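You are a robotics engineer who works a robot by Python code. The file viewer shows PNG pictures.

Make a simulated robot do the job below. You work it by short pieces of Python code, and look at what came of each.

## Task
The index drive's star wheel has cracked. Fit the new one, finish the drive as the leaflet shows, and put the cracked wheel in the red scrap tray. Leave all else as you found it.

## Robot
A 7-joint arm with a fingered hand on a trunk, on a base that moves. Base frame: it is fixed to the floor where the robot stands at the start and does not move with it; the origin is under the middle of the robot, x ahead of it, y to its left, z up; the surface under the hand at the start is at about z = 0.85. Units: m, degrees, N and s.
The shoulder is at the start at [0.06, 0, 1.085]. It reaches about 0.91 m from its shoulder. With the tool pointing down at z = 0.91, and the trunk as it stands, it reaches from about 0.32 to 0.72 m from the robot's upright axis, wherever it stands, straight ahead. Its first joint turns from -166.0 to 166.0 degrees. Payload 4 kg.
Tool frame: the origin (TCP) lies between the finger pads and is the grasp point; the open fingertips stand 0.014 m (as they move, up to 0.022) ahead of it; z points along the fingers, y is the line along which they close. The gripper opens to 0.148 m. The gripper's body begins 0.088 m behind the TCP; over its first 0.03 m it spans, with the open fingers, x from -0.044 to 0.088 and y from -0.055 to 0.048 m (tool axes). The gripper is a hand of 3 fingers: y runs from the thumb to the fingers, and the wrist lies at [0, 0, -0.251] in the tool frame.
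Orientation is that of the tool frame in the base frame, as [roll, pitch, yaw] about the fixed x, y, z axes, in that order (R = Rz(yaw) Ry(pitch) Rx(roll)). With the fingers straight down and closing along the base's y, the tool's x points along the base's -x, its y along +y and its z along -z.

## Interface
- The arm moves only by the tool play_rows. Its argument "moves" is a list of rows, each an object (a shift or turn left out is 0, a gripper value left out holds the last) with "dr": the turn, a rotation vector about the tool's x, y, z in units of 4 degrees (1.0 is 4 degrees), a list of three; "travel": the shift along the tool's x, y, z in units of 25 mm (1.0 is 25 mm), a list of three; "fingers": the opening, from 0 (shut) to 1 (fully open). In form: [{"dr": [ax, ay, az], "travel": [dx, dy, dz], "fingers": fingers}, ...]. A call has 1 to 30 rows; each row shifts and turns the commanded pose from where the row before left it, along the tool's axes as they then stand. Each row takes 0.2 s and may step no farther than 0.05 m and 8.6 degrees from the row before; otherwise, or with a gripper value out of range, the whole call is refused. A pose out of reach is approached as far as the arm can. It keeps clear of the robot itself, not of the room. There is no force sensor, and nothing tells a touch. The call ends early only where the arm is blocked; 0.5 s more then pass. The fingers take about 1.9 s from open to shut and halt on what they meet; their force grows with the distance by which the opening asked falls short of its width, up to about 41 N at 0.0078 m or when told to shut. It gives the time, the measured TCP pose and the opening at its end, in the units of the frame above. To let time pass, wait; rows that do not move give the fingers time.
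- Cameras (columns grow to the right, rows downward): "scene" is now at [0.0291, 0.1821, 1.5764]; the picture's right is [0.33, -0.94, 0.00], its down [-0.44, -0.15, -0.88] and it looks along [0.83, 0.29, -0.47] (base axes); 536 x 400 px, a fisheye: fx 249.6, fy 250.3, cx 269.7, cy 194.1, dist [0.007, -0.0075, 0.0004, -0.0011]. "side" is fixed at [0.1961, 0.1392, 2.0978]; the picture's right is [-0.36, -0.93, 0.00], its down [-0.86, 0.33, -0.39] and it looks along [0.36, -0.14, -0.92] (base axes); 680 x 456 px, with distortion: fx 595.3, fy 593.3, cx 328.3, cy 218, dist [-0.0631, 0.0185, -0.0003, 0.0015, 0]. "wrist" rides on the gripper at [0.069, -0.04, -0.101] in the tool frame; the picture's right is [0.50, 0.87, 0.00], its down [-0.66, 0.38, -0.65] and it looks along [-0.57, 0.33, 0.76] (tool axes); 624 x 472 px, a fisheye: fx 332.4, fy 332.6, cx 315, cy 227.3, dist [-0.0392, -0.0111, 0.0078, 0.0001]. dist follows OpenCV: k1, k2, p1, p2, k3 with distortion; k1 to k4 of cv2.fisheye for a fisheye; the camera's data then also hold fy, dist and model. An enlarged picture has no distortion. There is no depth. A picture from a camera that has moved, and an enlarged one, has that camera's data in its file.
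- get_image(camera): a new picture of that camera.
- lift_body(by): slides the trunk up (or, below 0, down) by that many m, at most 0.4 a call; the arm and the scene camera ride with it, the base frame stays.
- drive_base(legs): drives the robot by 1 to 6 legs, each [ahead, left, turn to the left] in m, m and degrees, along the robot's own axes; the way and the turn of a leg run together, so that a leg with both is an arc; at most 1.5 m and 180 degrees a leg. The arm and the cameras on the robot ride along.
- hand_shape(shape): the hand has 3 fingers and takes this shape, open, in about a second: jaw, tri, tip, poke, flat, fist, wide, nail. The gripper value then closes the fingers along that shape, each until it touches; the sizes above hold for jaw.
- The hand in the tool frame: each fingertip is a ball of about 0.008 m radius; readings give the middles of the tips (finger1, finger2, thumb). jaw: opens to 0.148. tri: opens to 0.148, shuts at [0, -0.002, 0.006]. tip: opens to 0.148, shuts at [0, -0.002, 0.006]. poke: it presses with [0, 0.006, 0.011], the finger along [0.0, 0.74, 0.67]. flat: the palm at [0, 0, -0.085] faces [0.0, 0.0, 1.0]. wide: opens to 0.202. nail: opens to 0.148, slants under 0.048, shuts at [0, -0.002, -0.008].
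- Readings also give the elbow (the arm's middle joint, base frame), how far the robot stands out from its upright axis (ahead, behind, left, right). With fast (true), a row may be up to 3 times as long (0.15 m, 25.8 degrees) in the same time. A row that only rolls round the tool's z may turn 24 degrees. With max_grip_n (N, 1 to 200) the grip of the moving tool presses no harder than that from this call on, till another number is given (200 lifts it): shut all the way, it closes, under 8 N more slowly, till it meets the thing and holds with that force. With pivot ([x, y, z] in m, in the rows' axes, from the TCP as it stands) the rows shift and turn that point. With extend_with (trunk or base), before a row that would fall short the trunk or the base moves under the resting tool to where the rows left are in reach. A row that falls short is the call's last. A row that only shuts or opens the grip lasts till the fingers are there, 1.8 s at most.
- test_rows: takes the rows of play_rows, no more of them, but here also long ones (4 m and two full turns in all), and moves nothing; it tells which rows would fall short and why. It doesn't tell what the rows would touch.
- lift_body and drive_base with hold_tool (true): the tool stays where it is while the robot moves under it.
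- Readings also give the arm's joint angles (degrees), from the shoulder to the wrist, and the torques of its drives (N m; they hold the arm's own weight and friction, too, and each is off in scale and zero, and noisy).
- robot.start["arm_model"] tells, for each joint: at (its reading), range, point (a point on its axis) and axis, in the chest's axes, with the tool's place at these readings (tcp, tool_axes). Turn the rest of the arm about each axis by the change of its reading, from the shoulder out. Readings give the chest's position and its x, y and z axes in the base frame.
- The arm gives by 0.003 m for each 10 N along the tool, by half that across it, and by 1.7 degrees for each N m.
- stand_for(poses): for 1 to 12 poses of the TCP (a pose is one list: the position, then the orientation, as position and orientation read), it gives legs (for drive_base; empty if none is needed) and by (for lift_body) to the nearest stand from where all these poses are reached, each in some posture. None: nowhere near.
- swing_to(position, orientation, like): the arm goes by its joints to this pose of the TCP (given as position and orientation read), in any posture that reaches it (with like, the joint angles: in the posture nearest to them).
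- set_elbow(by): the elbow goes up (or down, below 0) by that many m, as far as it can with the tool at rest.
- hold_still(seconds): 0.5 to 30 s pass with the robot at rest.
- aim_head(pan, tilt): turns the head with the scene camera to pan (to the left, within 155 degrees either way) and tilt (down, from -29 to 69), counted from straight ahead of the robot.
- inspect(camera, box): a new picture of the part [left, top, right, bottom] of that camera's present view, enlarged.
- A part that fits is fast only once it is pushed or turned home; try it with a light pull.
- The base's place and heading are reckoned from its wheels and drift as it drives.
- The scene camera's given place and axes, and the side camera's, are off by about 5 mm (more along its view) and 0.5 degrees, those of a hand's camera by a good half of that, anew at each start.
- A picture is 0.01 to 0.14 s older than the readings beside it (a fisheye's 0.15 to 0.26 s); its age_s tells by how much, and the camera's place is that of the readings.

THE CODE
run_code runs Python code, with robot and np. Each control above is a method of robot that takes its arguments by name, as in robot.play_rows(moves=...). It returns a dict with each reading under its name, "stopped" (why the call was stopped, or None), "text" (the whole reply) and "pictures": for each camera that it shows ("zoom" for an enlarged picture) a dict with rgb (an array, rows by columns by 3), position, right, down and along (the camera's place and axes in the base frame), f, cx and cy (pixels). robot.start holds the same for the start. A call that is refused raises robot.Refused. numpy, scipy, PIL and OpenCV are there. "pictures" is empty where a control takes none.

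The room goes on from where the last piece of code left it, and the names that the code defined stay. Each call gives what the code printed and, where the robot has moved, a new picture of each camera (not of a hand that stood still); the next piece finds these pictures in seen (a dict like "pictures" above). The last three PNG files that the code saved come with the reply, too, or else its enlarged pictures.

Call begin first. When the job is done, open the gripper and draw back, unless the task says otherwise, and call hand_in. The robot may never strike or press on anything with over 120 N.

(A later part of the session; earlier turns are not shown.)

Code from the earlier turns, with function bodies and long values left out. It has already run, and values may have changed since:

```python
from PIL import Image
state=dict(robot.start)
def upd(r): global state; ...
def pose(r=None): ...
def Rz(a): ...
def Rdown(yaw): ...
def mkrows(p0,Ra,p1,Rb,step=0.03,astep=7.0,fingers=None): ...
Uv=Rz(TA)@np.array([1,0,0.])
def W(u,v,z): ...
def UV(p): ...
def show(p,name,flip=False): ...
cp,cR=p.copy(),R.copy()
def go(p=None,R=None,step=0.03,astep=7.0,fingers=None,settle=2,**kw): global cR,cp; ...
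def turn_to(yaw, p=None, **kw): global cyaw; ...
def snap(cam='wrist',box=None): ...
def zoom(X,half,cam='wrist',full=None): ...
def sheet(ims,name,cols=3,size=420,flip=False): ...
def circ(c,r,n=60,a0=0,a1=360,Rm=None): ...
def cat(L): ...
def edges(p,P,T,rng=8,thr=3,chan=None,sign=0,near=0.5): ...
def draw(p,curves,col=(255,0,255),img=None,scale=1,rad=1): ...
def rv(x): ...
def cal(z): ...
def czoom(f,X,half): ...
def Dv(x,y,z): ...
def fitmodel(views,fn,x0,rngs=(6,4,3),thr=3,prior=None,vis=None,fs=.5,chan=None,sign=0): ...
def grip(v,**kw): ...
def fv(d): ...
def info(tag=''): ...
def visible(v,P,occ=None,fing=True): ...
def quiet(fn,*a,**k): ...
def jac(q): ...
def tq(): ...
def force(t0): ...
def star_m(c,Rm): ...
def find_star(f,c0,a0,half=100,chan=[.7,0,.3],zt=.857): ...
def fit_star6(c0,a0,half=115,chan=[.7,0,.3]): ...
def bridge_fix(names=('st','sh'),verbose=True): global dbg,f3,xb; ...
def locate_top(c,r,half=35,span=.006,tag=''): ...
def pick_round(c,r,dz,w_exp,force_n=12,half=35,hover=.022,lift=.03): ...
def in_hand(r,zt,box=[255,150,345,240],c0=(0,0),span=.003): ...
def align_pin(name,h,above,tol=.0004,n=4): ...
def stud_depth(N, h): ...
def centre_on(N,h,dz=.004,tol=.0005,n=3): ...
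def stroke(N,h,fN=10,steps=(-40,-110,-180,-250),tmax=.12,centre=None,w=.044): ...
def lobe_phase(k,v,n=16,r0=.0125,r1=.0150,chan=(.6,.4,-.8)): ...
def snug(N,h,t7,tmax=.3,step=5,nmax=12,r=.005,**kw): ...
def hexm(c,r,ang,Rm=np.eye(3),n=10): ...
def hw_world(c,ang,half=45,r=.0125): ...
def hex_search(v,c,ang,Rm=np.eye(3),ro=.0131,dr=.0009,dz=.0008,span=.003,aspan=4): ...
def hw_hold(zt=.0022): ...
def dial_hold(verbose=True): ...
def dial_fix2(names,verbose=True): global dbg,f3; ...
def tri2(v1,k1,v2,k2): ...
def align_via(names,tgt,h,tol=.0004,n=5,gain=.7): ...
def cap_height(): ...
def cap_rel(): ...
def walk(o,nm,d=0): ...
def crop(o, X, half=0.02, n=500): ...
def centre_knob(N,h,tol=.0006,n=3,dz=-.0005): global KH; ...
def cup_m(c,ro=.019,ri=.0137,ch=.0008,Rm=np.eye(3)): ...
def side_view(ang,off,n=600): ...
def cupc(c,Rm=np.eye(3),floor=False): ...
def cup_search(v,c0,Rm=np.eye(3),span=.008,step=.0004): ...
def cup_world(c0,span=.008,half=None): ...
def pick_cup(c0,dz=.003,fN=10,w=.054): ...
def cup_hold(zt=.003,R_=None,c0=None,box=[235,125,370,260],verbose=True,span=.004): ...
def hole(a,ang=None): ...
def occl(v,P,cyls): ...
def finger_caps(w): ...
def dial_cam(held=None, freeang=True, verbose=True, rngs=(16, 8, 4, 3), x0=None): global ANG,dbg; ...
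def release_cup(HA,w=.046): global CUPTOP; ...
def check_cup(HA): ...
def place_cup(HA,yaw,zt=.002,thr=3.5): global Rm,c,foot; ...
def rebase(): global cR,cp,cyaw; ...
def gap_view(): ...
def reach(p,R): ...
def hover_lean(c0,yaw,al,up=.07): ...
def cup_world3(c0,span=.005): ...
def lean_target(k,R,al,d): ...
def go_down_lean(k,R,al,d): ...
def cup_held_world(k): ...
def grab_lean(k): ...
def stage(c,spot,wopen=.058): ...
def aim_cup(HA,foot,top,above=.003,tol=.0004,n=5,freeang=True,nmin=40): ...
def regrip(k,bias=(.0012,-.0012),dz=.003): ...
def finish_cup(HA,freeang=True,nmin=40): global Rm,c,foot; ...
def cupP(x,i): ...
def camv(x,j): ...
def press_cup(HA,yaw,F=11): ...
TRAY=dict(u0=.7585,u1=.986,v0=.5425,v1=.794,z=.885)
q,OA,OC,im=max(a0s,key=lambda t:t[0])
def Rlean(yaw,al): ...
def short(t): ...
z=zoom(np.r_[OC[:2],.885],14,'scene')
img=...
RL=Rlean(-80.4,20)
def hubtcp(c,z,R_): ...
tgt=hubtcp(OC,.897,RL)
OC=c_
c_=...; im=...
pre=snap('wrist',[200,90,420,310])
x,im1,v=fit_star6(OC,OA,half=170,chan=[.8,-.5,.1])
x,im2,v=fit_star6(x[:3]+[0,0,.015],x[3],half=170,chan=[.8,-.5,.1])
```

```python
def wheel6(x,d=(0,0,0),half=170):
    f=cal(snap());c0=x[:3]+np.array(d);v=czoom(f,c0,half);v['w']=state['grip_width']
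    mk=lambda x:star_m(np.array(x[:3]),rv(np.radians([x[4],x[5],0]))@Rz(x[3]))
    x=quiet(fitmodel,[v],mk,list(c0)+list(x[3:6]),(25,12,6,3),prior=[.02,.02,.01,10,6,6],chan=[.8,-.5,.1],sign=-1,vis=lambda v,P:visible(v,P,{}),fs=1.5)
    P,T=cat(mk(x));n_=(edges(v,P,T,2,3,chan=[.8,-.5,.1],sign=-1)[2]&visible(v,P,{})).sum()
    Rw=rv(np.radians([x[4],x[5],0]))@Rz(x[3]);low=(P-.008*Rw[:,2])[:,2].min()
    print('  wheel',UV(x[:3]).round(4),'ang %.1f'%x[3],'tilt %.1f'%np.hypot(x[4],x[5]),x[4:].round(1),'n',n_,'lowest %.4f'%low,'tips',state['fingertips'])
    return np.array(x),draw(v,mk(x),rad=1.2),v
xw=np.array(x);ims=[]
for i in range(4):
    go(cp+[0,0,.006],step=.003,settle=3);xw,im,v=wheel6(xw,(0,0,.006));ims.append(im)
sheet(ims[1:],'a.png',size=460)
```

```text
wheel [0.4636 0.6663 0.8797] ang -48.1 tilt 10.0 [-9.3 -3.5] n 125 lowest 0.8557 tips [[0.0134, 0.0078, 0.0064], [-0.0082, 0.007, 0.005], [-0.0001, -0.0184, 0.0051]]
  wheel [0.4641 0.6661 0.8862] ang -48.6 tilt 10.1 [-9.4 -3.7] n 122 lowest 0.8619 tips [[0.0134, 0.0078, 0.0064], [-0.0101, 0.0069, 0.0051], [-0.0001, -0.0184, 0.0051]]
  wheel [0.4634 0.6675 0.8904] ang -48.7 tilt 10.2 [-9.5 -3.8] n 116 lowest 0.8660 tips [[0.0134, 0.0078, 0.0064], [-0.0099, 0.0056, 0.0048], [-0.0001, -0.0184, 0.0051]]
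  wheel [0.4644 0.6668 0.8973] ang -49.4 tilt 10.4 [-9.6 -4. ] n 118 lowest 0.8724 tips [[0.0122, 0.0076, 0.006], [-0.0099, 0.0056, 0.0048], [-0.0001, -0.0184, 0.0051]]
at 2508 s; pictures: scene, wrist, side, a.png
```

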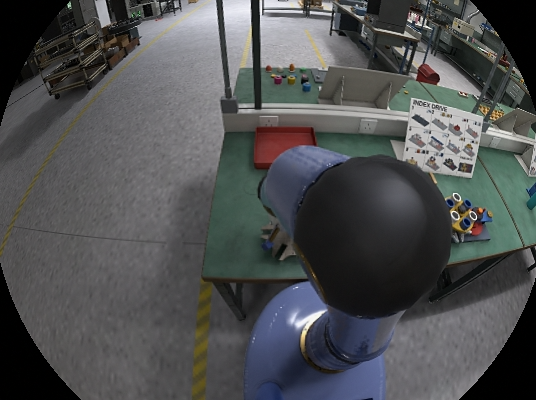

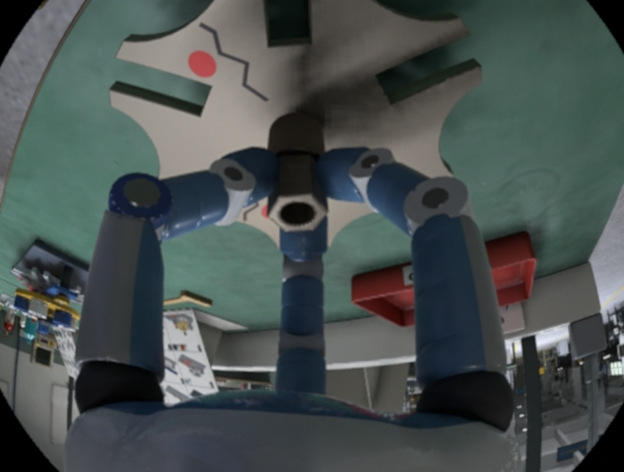

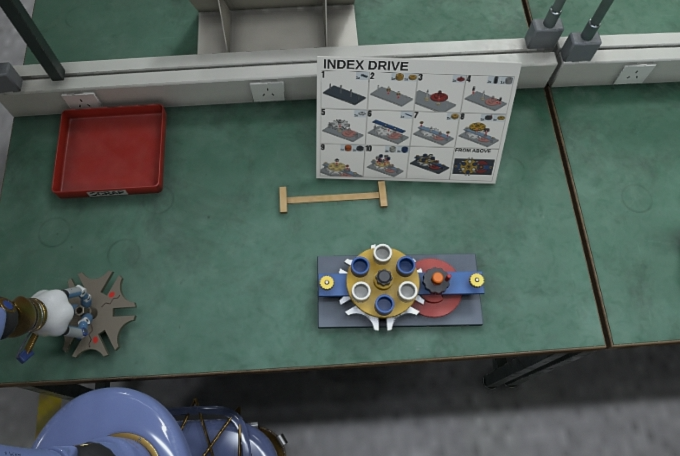

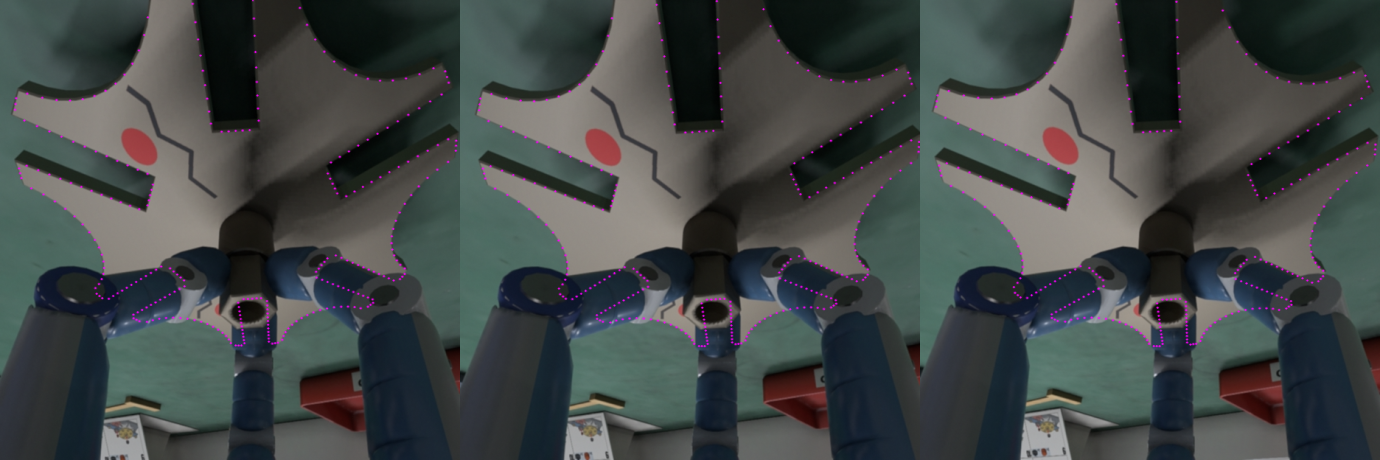

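```python
def wR(x): return rv(np.radians([x[4],x[5],0]))@Rz(x[3])
def wx(c,Rw):
    n=Rw[:,2];ax=np.cross([0,0,1.],n);s=np.linalg.norm(ax);r=ax/max(s,1e-9)*np.arcsin(min(1,s))
    a=rv(r).T@Rw;return np.r_[c,np.degrees(np.arctan2(a[1,0],a[0,0])),np.degrees(r[:2])]
def inhand(x,v): return v['R'].T@(x[:3]-v['p']),v['R'].T@wR(x)
def wheel_now(half=170):
    global IH
    p,R=pose();x,im,v=wheel6(wx(p+R@IH[0],R@IH[1]),half=half);IH=inhand(x,v);return x,im,v
IH=inhand(xw,v);print(IH[0])
go(cp+[0,0,.03],step=.006)
go(W(.60,.672,.975),Rlean(-41.8,20),step=.008,astep=2,settle=3);cyaw=-41.8;info()
xw,im,v=wheel_now();show(im,'a.png');print(IH[0],xw)
def tool_for(c,tilt,ang):
    # tool pose that holds the wheel's plate centre at c, leaning outward by tilt
    a=np.radians(-11.8);Rw=rv(np.radians(tilt)*np.cross([0,0,-1.],[np.cos(a),np.sin(a),0]))@Rz(ang)
    R=Rw@IH[1].T;return c-R@IH[0],R
for tl in (0,3,6,10):
    for zc in (.861+.095*np.sin(np.radians(tl)),.905+.095*np.sin(np.radians(tl))):
        p_,R_=tool_for(W(.868,.668,zc),tl,xw[3]);print(tl,'%.3f'%zc,'lean %.1f'%np.degrees(np.arccos(-R_[2,2])),UV(p_).round(3),short(reach(p_,R_)))
```

```text
[ 0.0058 -0.0076  0.0441]
 lag [-0.6  1.7  2.4] dyaw 0.1 w 0.0188 tq [0.24, 17.0, -2.05, -9.19, 0.15, -1.09, -0.07] q7 -77.3
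  wheel [0.6075 0.6702 0.9326] ang -12.3 tilt 10.8 [-5.9 -9. ] n 103 lowest 0.9073 tips [[0.0121, 0.007, 0.0046], [-0.0111, 0.0066, 0.0051], [-0.0001, -0.017, 0.0053]]
[ 0.0047 -0.0075  0.0445] [  0.7801   0.4578   0.9326 -12.3376  -5.9351  -8.9808]
0 0.861 lean 10.7 [0.868 0.669 0.906] would fall short: row 2 (row 2: joint 1, 2 at its end (1 is at the shoulder); short by 0.025 m and 1.0 degrees; no clear posture reaches the last pose from here; it does with the base 0.1 m ahead and 0.0 to the left; it does with 
0 0.905 lean 10.7 [0.868 0.669 0.95 ] would fall short: row 2 (row 2: joint 1 at its end (1 is at the shoulder); short by 0.031 m and 1.0 degrees; no clear posture reaches the last pose from here; it does with the base 0.1 m ahead and 0.0 to the left; it does with the
3 0.866 lean 13.5 [0.866 0.669 0.911] would fall short: row 2 (row 2: joint 1, 2 at its end (1 is at the shoulder); short by 0.012 m and 0.0 degrees; no clear posture reaches the last pose from here; it does with the base 0.1 m ahead and 0.0 to the left; it does with 
3 0.910 lean 13.5 [0.866 0.669 0.955] would fall short: row 2 (row 2: joint 1 at its end (1 is at the shoulder); short by 0.018 m and 1.0 degrees; no clear posture reaches the last pose from here; it does with the base 0.1 m ahead and 0.0 to the left; it does with the
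6 0.871 lean 16.4 [0.863 0.669 0.916] every row is in reach
6 0.915 lean 16.4 [0.863 0.669 0.96 ] would fall short: row 2 (row 2: joint 1 at its end (1 is at the shoulder); short by 0.006 m and 0.0 degrees; the last pose is in reach with the trunk moved by 0.05 m; with extend_with the robot looks for a place from which the row
10 0.877 lean 20.3 [0.86  0.668 0.922] every row is in reach
10 0.921 lean 20.3 [0.86  0.668 0.966] every row is in reach
at 2515 s; pictures: scene, wrist, side, a.png
```

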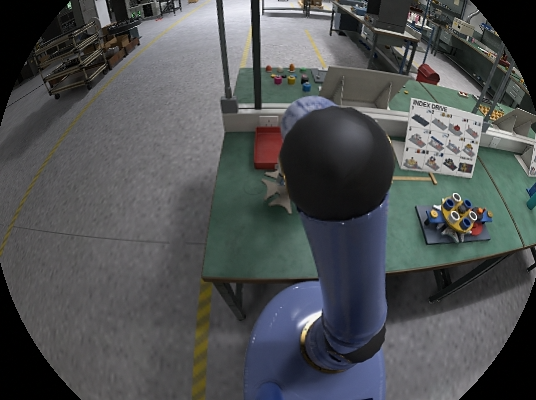

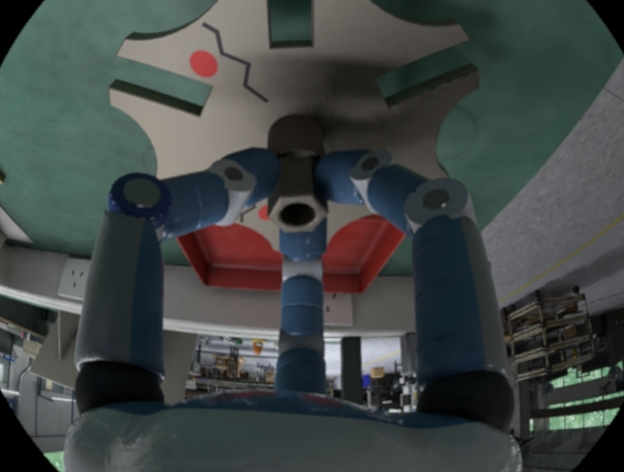

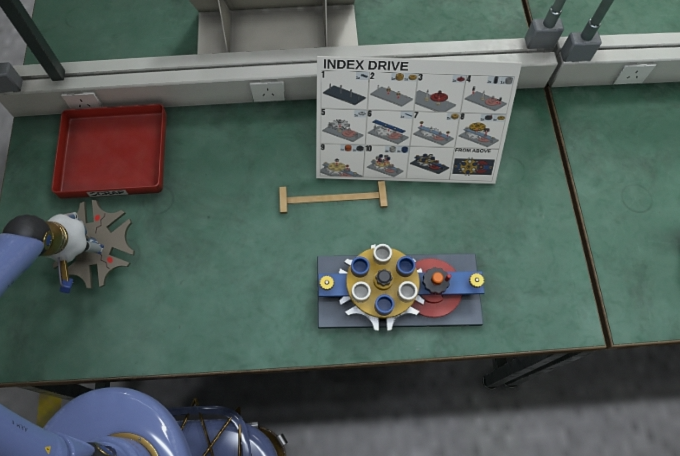

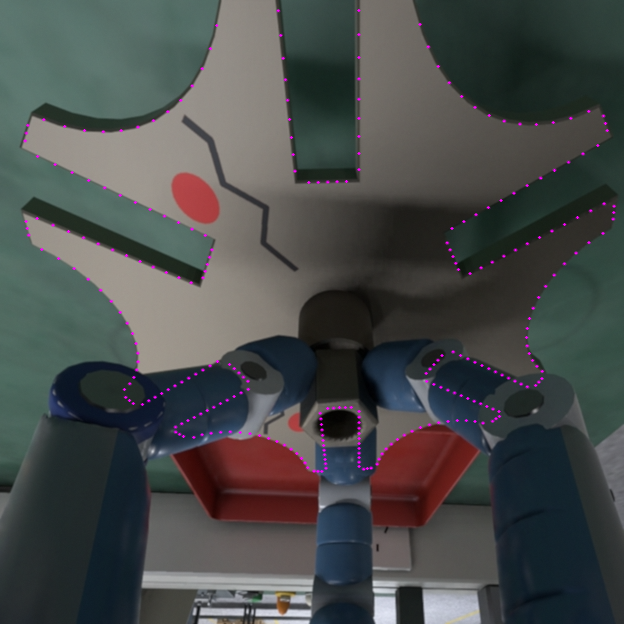

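```python
print(state['joint angles'],state['elbow'] if 'elbow' in state else [k for k in state])
def rim_pts(dz=0):
    T=TRAY;L=[]
    for a,b in (((T['u0'],T['v0']),(T['u0'],T['v1'])),((T['u1'],T['v0']),(T['u1'],T['v1'])),((T['u0'],T['v0']),(T['u1'],T['v0'])),((T['u0'],T['v1']),(T['u1'],T['v1']))):
        L.append(np.array([W(a[0]+(b[0]-a[0])*t,a[1]+(b[1]-a[1])*t,T['z']+dz) for t in np.linspace(0,1,40)]))
    return L
f=cal(snap());z=czoom(f,W(.872,.668,.87),130);im=draw(z,rim_pts(),col=(0,255,255),rad=1.2);show(im,'a.png')
zs=zoom(W(.872,.668,.87),75,'side');show(draw(zs,rim_pts(),col=(0,255,255),rad=1.2),'b.png')
```

```text
[125.7, -20.0, 131.7, 118.1, 27.0, 30.5, -77.3] [0.4373, 0.5769, 1.395]
at 2515 s; pictures: a.png, b.png
```

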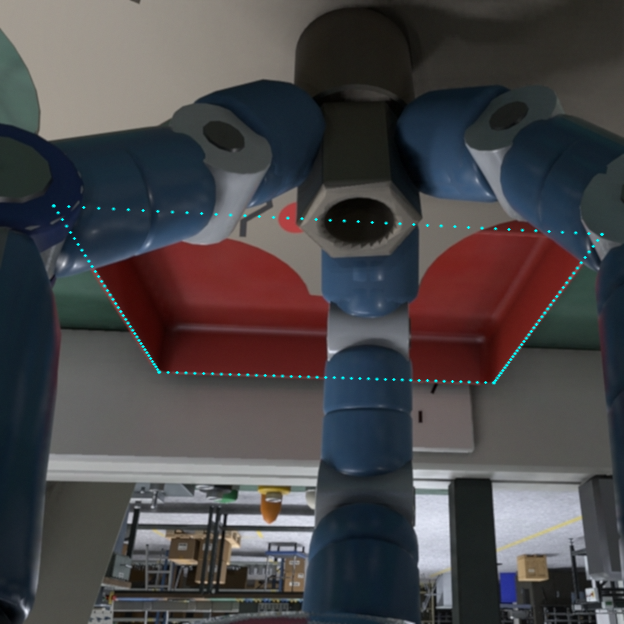

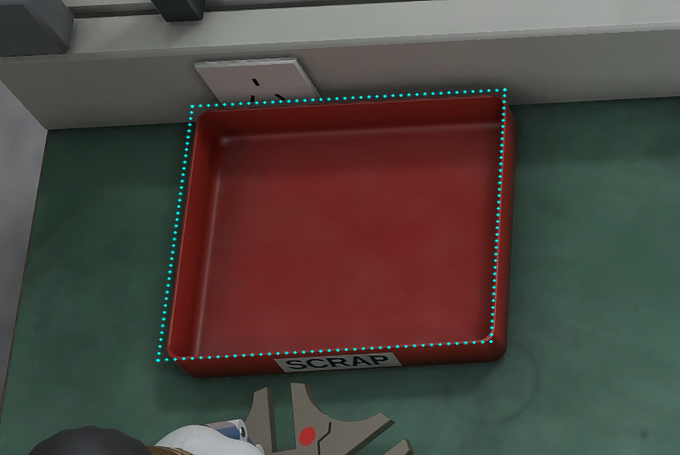

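```python
pA,RA=tool_for(W(.869,.668,.931),10.5,-12.3)
t=robot.test_rows(moves=mkrows(cp,cR,pA,RA,step=.015,astep=3))['text'];print(short(t))
if t.startswith('every'):
    p0,R0_=cp.copy(),cR.copy()
    go((p0+pA)/2+[0,0,.002],RA,step=.01,astep=2,settle=2);xw,im0,v=wheel_now();print(state['joint angles'])
    assert xw[2]>.922
    go(pA,RA,step=.007,astep=2,settle=3);info();print(state['joint angles'])
    xw,im,v=wheel_now();im=draw(v,rim_pts(),col=(0,255,255),rad=1.2,img=im);show(im,'a.png')
    show(zoom(W(.872,.668,.89),45,'scene'),'b.png')
```

```text
every row is in reach
  wheel [0.7381 0.6716 0.9344] ang -13.6 tilt 11.0 [  4.1 -10.3] n 115 lowest 0.9090 tips [[0.0099, 0.0075, 0.0041], [-0.0128, 0.0054, 0.0045], [0.0, -0.0186, 0.0049]]
[136.2, -45.4, 123.0, 88.6, 56.0, 52.6, -95.0]
 lag [-0.3  1.   2.5] dyaw 0.1 w 0.019 tq [0.1, 37.18, -3.94, -6.62, 0.34, -1.1, -0.07] q7 -77.1
[158.2, -68.0, 122.6, 37.6, 61.0, 70.8, -77.1]
  wheel [0.8668 0.6718 0.9337] ang -11.4 tilt 11.1 [  3.2 -10.7] n 78 lowest 0.9085 tips [[0.0111, 0.0061, 0.004], [-0.0107, 0.0069, 0.0053], [0.0, -0.0186, 0.0049]]
at 2523 s; pictures: scene, wrist, side, a.png, b.png
```

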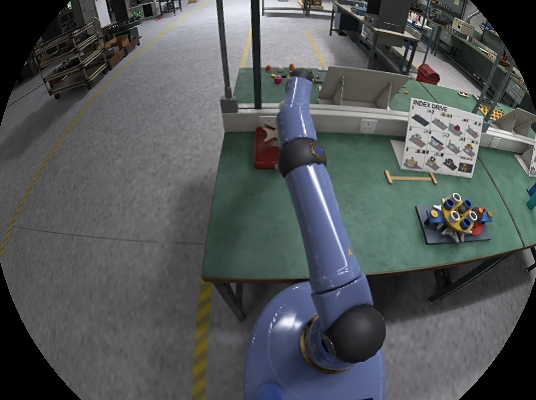

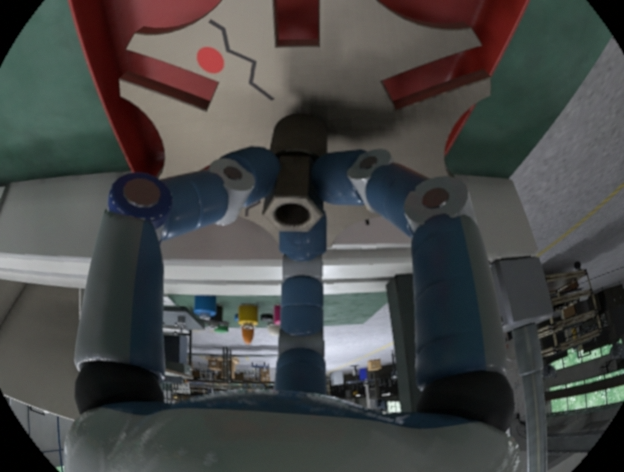

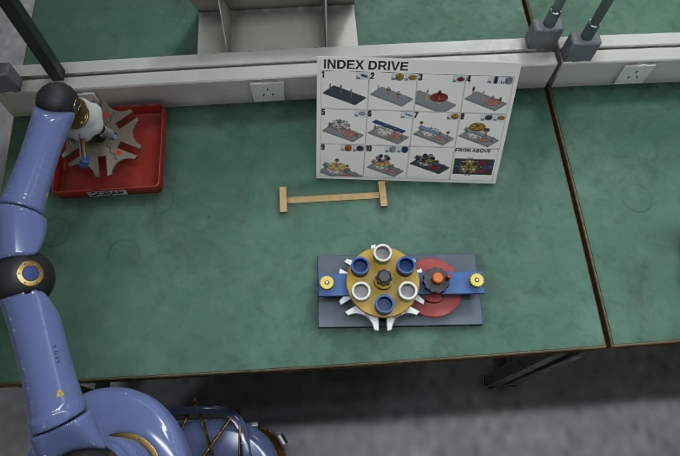

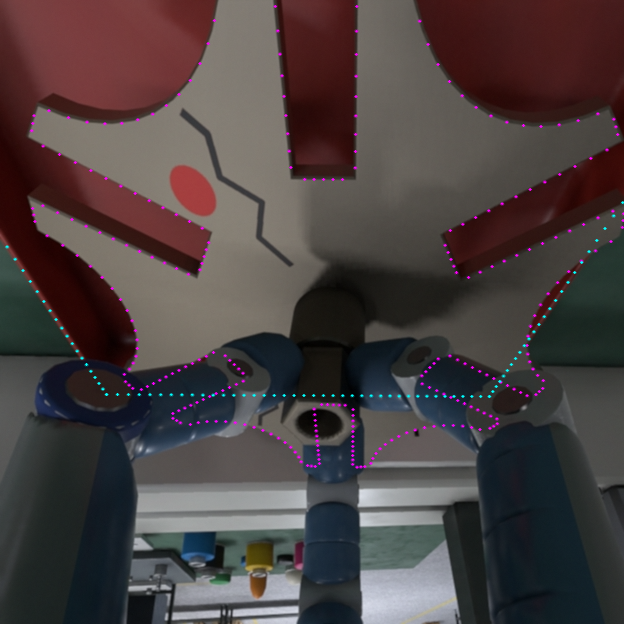

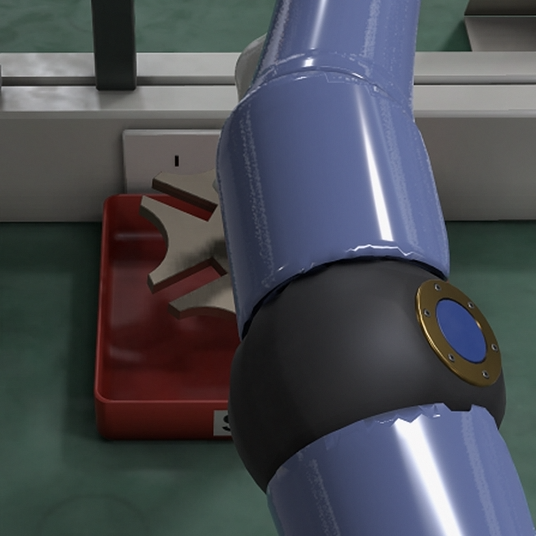

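```python
def move_wheel(c,tilt,step=.004):
    p,R=pose();pt,Rt=tool_for(c,tilt,-12.3);G=Rt@R.T
    pn,Rn=cp+(pt-p),G@cR
    t=robot.test_rows(moves=mkrows(cp,cR,pn,Rn,step=.01,astep=3))['text']
    if not t.startswith('every'): print('NOT moved:',short(t));return False
    r=go(pn,Rn,step=step,astep=.8,settle=3);return not r.get('stopped')
ims=[]
for zl,tl in ((.895,10),(.875,8.5),(.860,7)):
    ok=move_wheel(W(.870,.668,zl+.008+.0963*np.sin(np.radians(tl))),tl);info();print(state['joint angles'])
    xw,im,v=wheel_now();ims.append(draw(v,rim_pts(),col=(0,255,255),rad=1.2,img=im))
    if not ok: break
sheet(ims,'a.png',size=460);show(zoom(W(.872,.668,.87),70,'side'),'b.png')
```

```text
lag [-1.5  0.6  2.5] dyaw -0.1 w 0.019 tq [0.24, 36.6, -4.28, -6.54, 0.17, -1.11, -0.08] q7 -74.2
[155.6, -70.0, 119.7, 37.8, 58.3, 68.8, -74.2]
  wheel [0.869  0.6669 0.9198] ang -12.5 tilt 10.1 [-2.4 -9.8] n 76 lowest 0.8954 tips [[0.0111, 0.0061, 0.004], [-0.0107, 0.0069, 0.0053], [0.0, -0.0186, 0.0049]]
 lag [-0.1  1.4  2.3] dyaw 0.1 w 0.0188 tq [0.22, 37.36, -4.08, -6.53, 0.13, -1.04, -0.07] q7 -73.0
[157.1, -72.8, 120.3, 34.6, 58.7, 69.2, -73.0]
  wheel [0.8706 0.6688 0.8959] ang -11.6 tilt 9.2 [-2.5 -8.8] n 83 lowest 0.8729 tips [[0.0127, 0.0072, 0.0037], [-0.0107, 0.0069, 0.0053], [0.0, -0.0186, 0.0049]]
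 lag [-1.  -0.   2.4] dyaw -0.1 w 0.0187 tq [0.35, 38.16, -3.07, -6.24, 0.14, -0.91, -0.07] q7 -68.9
[161.4, -76.3, 120.8, 26.0, 59.0, 72.9, -68.9]
  wheel [0.8695 0.6664 0.8798] ang -12.0 tilt 8.1 [-2.7 -7.6] n 68 lowest 0.8585 tips [[0.012, 0.0072, 0.0046], [-0.0104, 0.0067, 0.0045], [0.0, -0.0186, 0.0049]]
at 2529 s; pictures: scene, wrist, side, a.png, b.png
```

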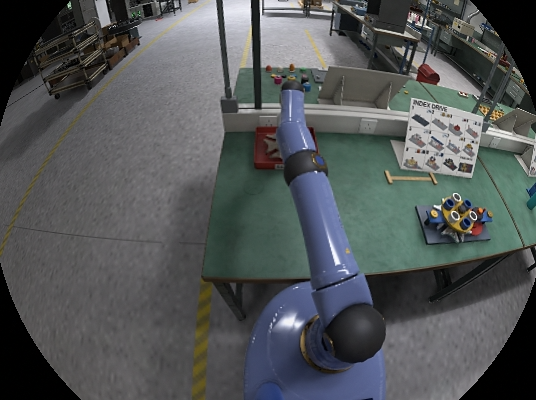

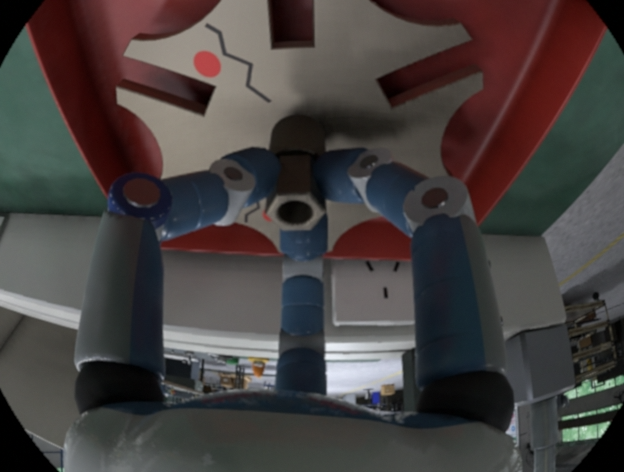

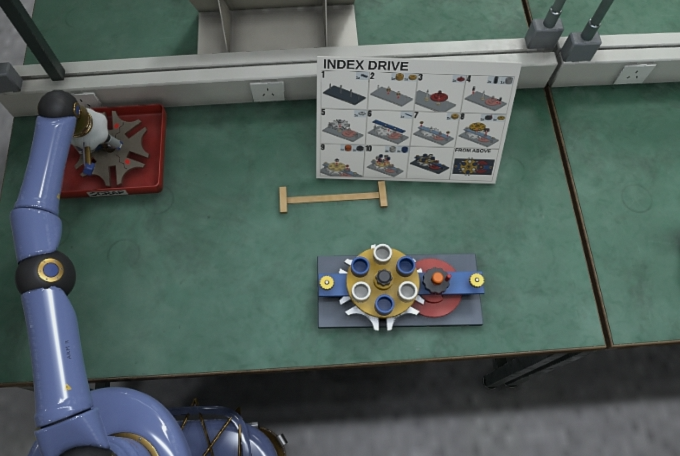

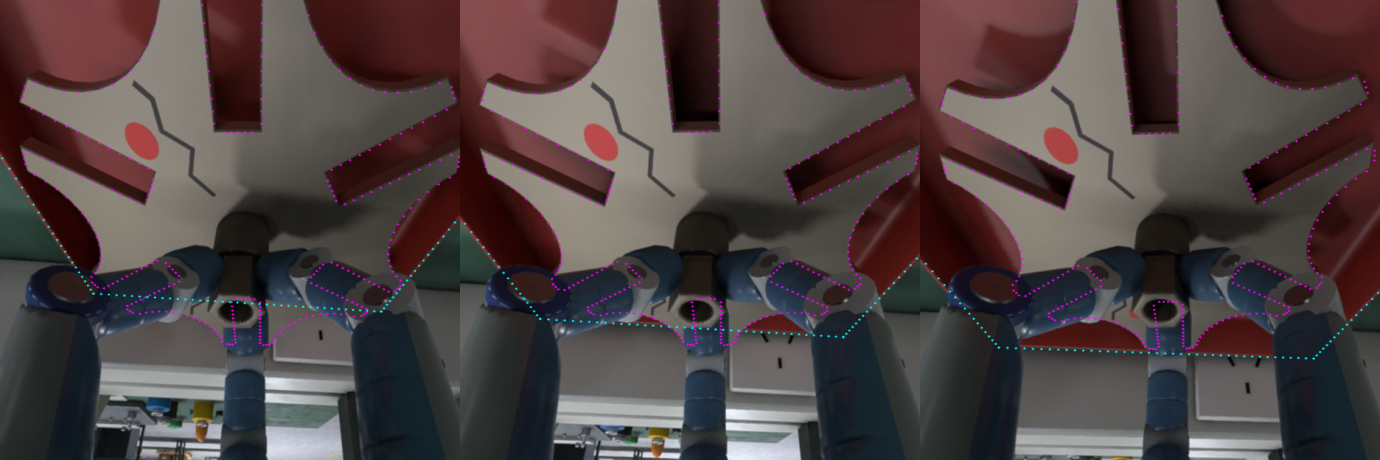

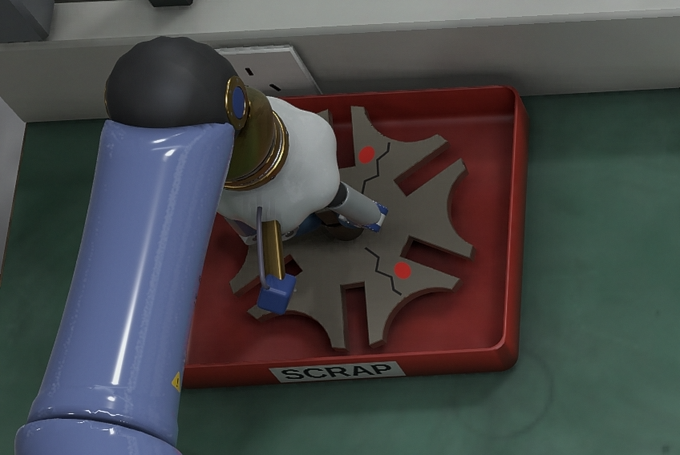

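```python
t0=tq();ims=[]
for i in range(10):
    touch=i>=2
    d=np.array([0,0,-.003])+(.001*Uv if touch and xw[2]>.864 else 0)
    t=robot.test_rows(moves=mkrows(cp,cR,cp+d,cR,step=.01,astep=3))['text']
    if not t.startswith('every'): print(short(t));break
    go(cp+d,settle=2);F=force(t0);print(i,'F',F,'z',state['position'][2]);xw,im,v=wheel_now()
    ims.append(draw(v,rim_pts(),col=(0,255,255),rad=1.2,img=im))
    if np.hypot(*xw[4:])<1.5 or F[2]>9: break
sheet(ims[-3:],'a.png',size=460);show(zoom(W(.872,.668,.87),70,'side'),'b.png');print(state['joint angles'])
```

```text
0 F [-0.06  0.31 -0.49  0.02] z 0.9215
  wheel [0.8697 0.6669 0.8773] ang -11.9 tilt 8.6 [-2.8 -8.2] n 67 lowest 0.8552 tips [[0.012, 0.0072, 0.0046], [-0.0104, 0.0067, 0.0045], [0.0, -0.0186, 0.0049]]
1 F [ 0.05 -0.14  1.46  0.03] z 0.9178
  wheel [0.8688 0.6667 0.8739] ang -13.0 tilt 6.7 [-2.3 -6.3] n 68 lowest 0.8547 tips [[0.012, 0.0072, 0.0046], [-0.011, 0.0056, 0.0051], [-0.0001, -0.0171, 0.0054]]
2 F [ 0.09 -0.34  3.23 -0.01] z 0.9161
  wheel [0.8682 0.6671 0.8717] ang -13.0 tilt 5.4 [-2.3 -4.9] n 64 lowest 0.8548 tips [[0.012, 0.0072, 0.0046], [-0.0109, 0.007, 0.0047], [-0.0001, -0.0171, 0.0054]]
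3 F [0.3  0.52 3.43 0.02] z 0.9124
  wheel [0.8684 0.6652 0.8667] ang -13.9 tilt 3.1 [-1.9 -2.4] n 69 lowest 0.8538 tips [[0.011, 0.0072, 0.0046], [-0.011, 0.0077, 0.0057], [-0.0001, -0.0171, 0.0054]]
4 F [ 0.36  0.42  3.85 -0.  ] z 0.9098
  wheel [0.8672 0.6668 0.8641] ang -14.0 tilt 1.7 [-1.1 -1.3] n 63 lowest 0.8533 tips [[0.011, 0.0065, 0.0045], [-0.011, 0.0077, 0.0057], [-0.0001, -0.0171, 0.0054]]
5 F [ 0.53 -0.6   5.61  0.  ] z 0.9063
  wheel [0.8675 0.6673 0.8602] ang -13.3 tilt 2.2 [1.3 1.8] n 59 lowest 0.8487 tips [[0.011, 0.0065, 0.0045], [-0.011, 0.0077, 0.0057], [-0.0001, -0.0171, 0.0054]]
6 F [ 0.28 -0.37 10.7   0.06] z 0.9062
  wheel [0.8675 0.6672 0.8602] ang -13.3 tilt 2.3 [1.3 1.9] n 61 lowest 0.8485 tips [[0.011, 0.0065, 0.0045], [-0.011, 0.0077, 0.0057], [-0.0001, -0.0171, 0.0054]]
[162.6, -78.6, 121.0, 23.3, 59.4, 72.2, -67.9]
at 2534 s; pictures: scene, wrist, side, a.png, b.png
```

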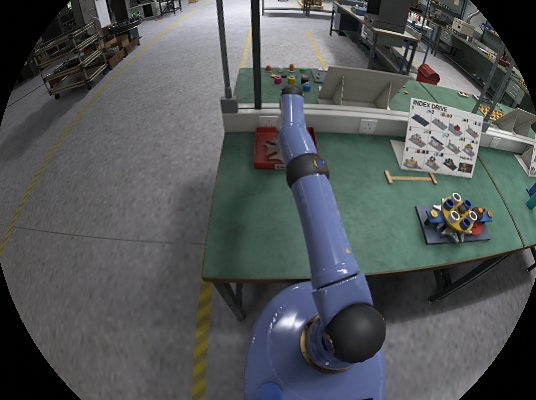

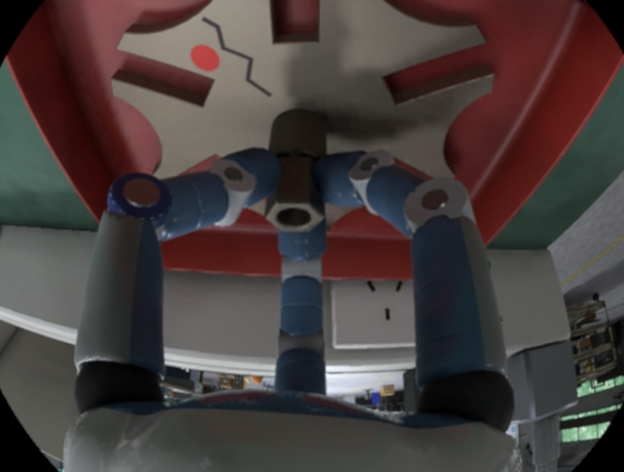

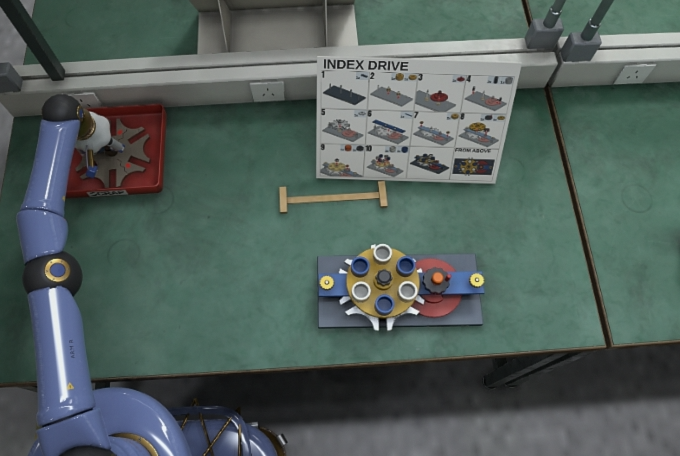

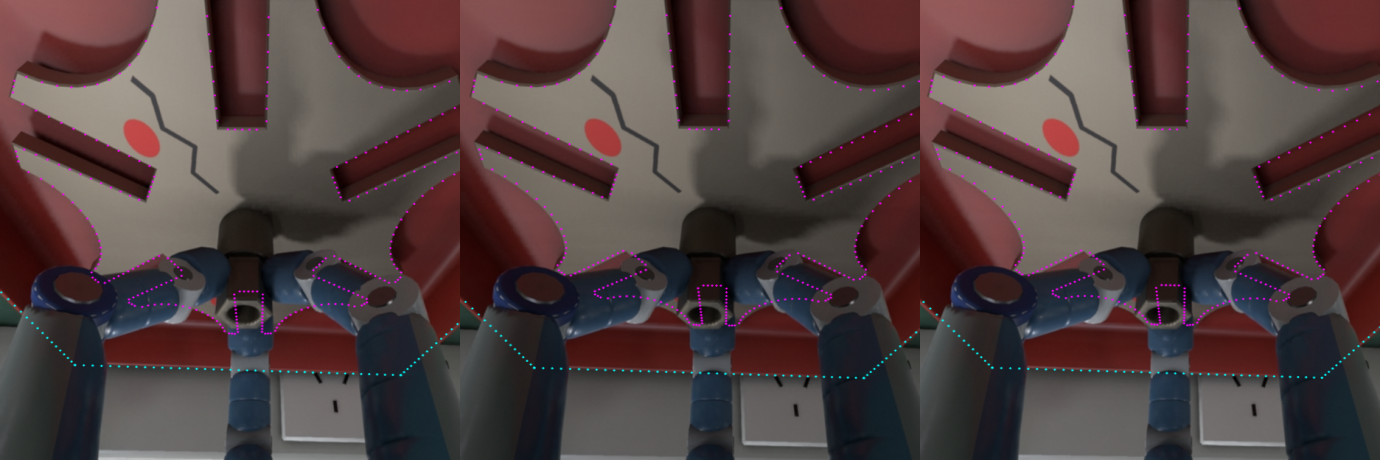

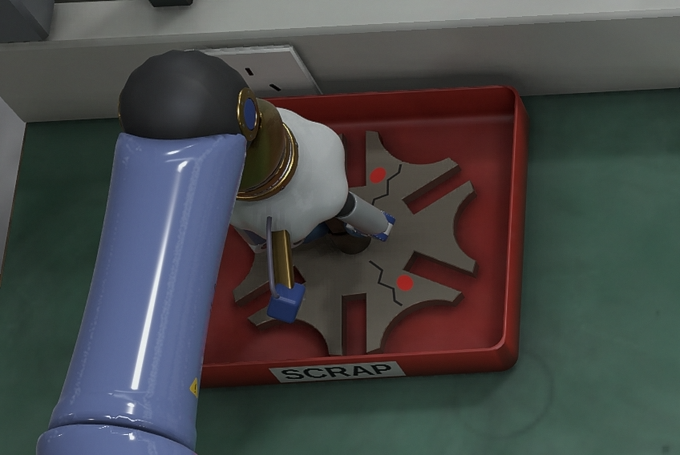

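```python
go(cp+[0,0,.0025],settle=1);grip(fv(.06));print(state['fingertips'])
R2=rv(np.radians(4)*np.cross([0,0,-1.],[np.cos(np.radians(-11.8)),np.sin(np.radians(-11.8)),0]))@cR
p2=cp+[0,0,.05]-.006*Uv
t=robot.test_rows(moves=mkrows(cp,cR,p2,R2,step=.01,astep=3))['text'];print(short(t));assert t.startswith('every')
go(p2,R2,step=.007,astep=1);info()
go(cp+[0,0,.04]-.04*Uv,step=.012)
turn_to(-47,W(.66,.668,1.06),step=.02,astep=3);grip(1.0);go(settle=2)
f=cal(snap());z=czoom(f,W(.872,.668,.87),140)
x=fitmodel([z],lambda x:star_m(np.array(x[:3]),rv(np.radians([x[4],x[5],0]))@Rz(x[3])),list(W(.8675,.667,.861))+[-13.3,0,0],(12,6,3),prior=[.01,.01,.005,5,3,3],chan=[0,.7,.3],sign=-1,fs=1.5);print(UV(np.array(x[:3])),x[3:])
show(draw(z,rim_pts(),col=(0,255,255),rad=1.0),'a.png');show(zoom(W(.872,.668,.87),70,'side'),'b.png')
```

```text
[[0.0316, 0.0188, 0.0058], [-0.0334, 0.0188, 0.0063], [-0.001, -0.0379, 0.0062]]
every row is in reach
 lag [-0.5  1.6  1.4] dyaw 0.0 w 0.0596 tq [0.31, 30.38, -3.69, -5.31, 0.08, -0.38, -0.04] q7 -75.8
fit n 296 med 0.29 inl 0.99 [  1.0282   0.3758   0.8605 -13.7754  -0.0985  -0.0835]
[0.8688 0.6661 0.8605] [-13.7754  -0.0985  -0.0835]
at 2544 s; pictures: scene, wrist, side, a.png, b.png
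```

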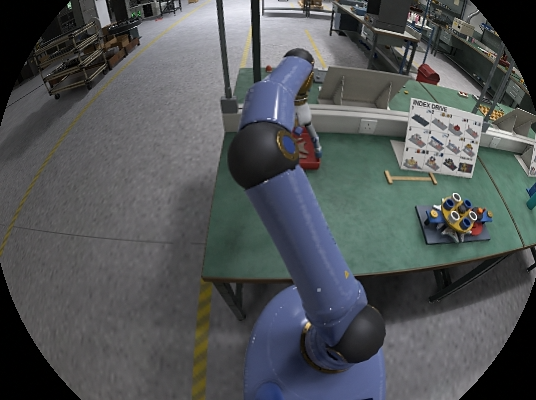

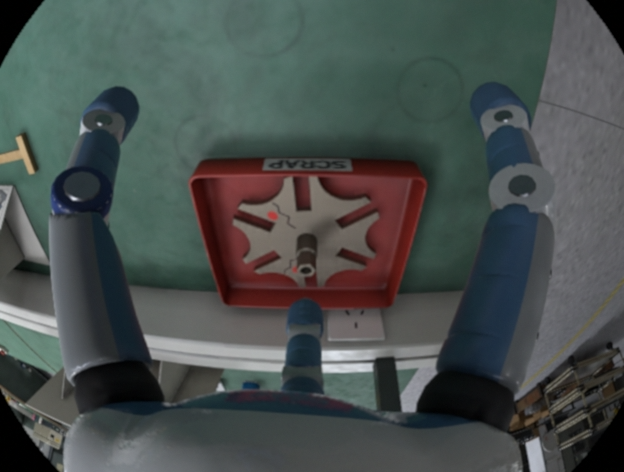

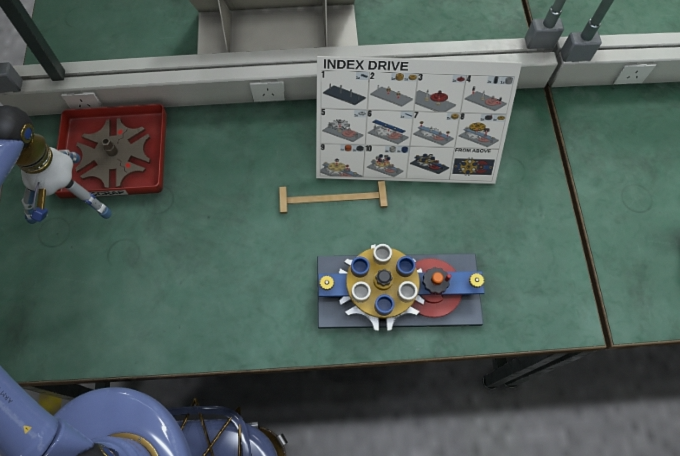

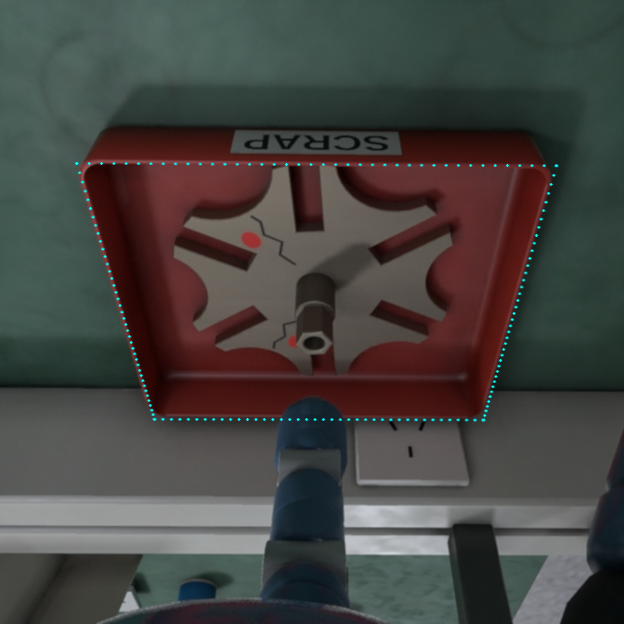

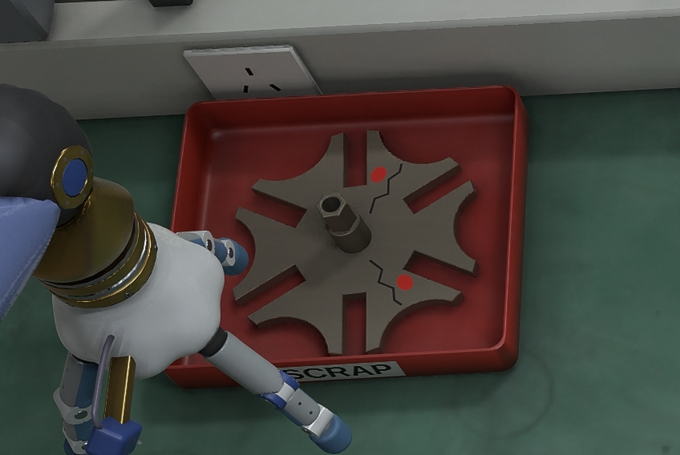

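```python
go(W(.50,.74,1.12),step=.025);info()
st=robot.start['pictures']['side']['rgb'];nw=snap('side')['rgb']
Image.fromarray(np.vstack([st,nw])).save('a.png')
show(zoom(Dv(.05,0,.9),95,'side'),'b.png')
upd(robot.aim_head(pan=-50,tilt=42));show(zoom(Dv(.05,0,.9),60,'scene'),'c.png')
```

```text
lag [ 0.5 -0.6  2.2] dyaw 0.1 w 0.1481 tq [0.53, 10.59, -3.1, -7.45, 0.08, 0.14, -0.09] q7 -65.6
at 2548 s; pictures: scene, wrist, side, a.png, b.png, c.png
```

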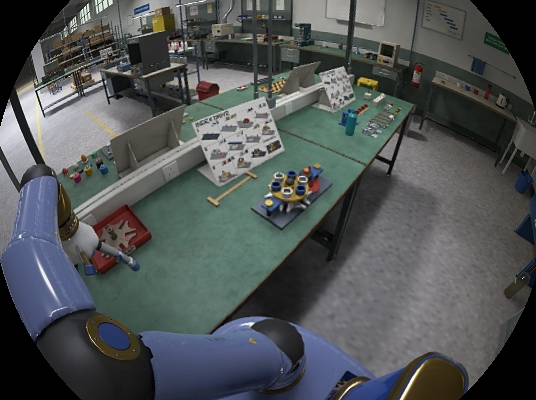

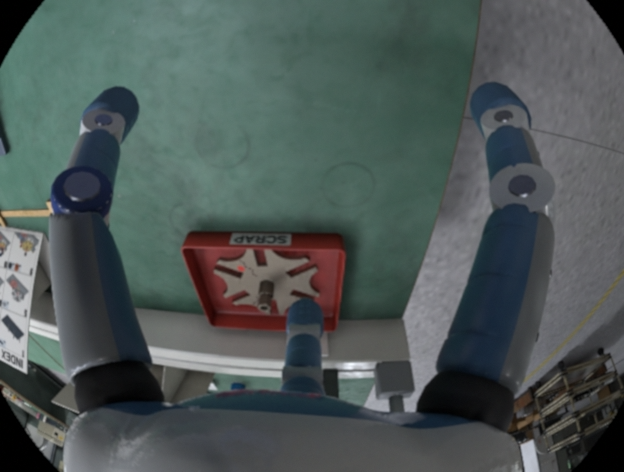

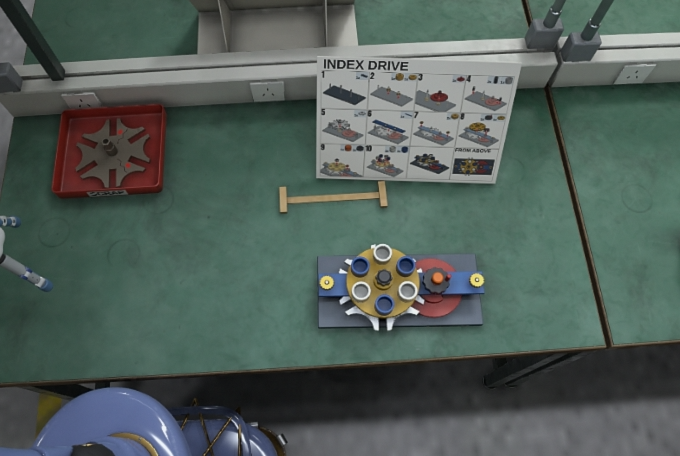

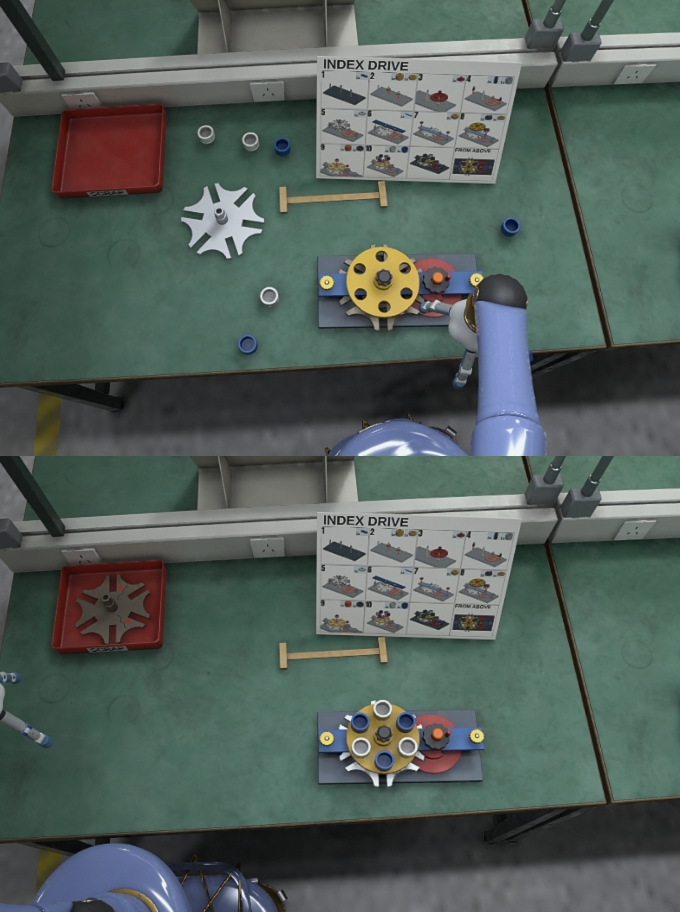

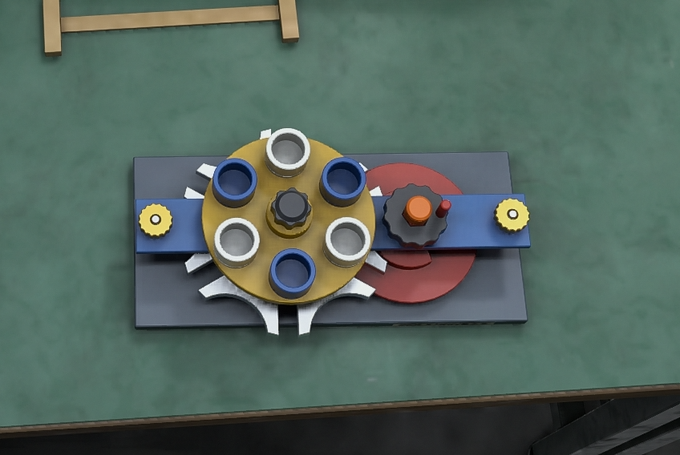

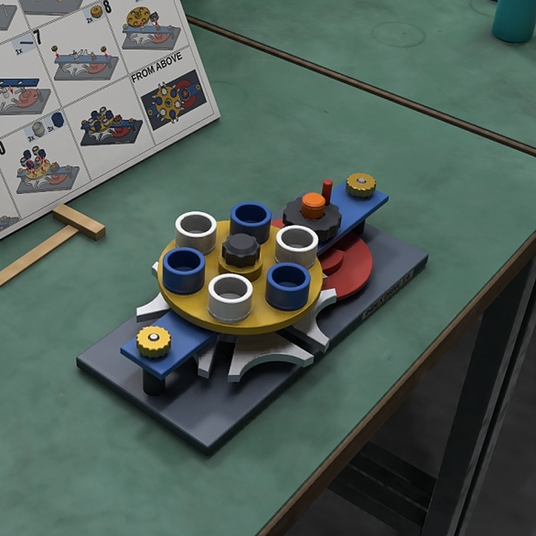

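```python
upd(robot.hold_still(seconds=2))
show(zoom(Dv(.08,-.07,.865),22,'scene'),'a.png');show(zoom(Dv(-.03,0,.9),28,'scene'),'b.png')
print(state['grip_width'],UV(np.array(state['position'])))
```

```text
0.1481 [0.5007 0.7396 1.1222]
at 2550 s; pictures: scene, wrist, side, a.png, b.png
```

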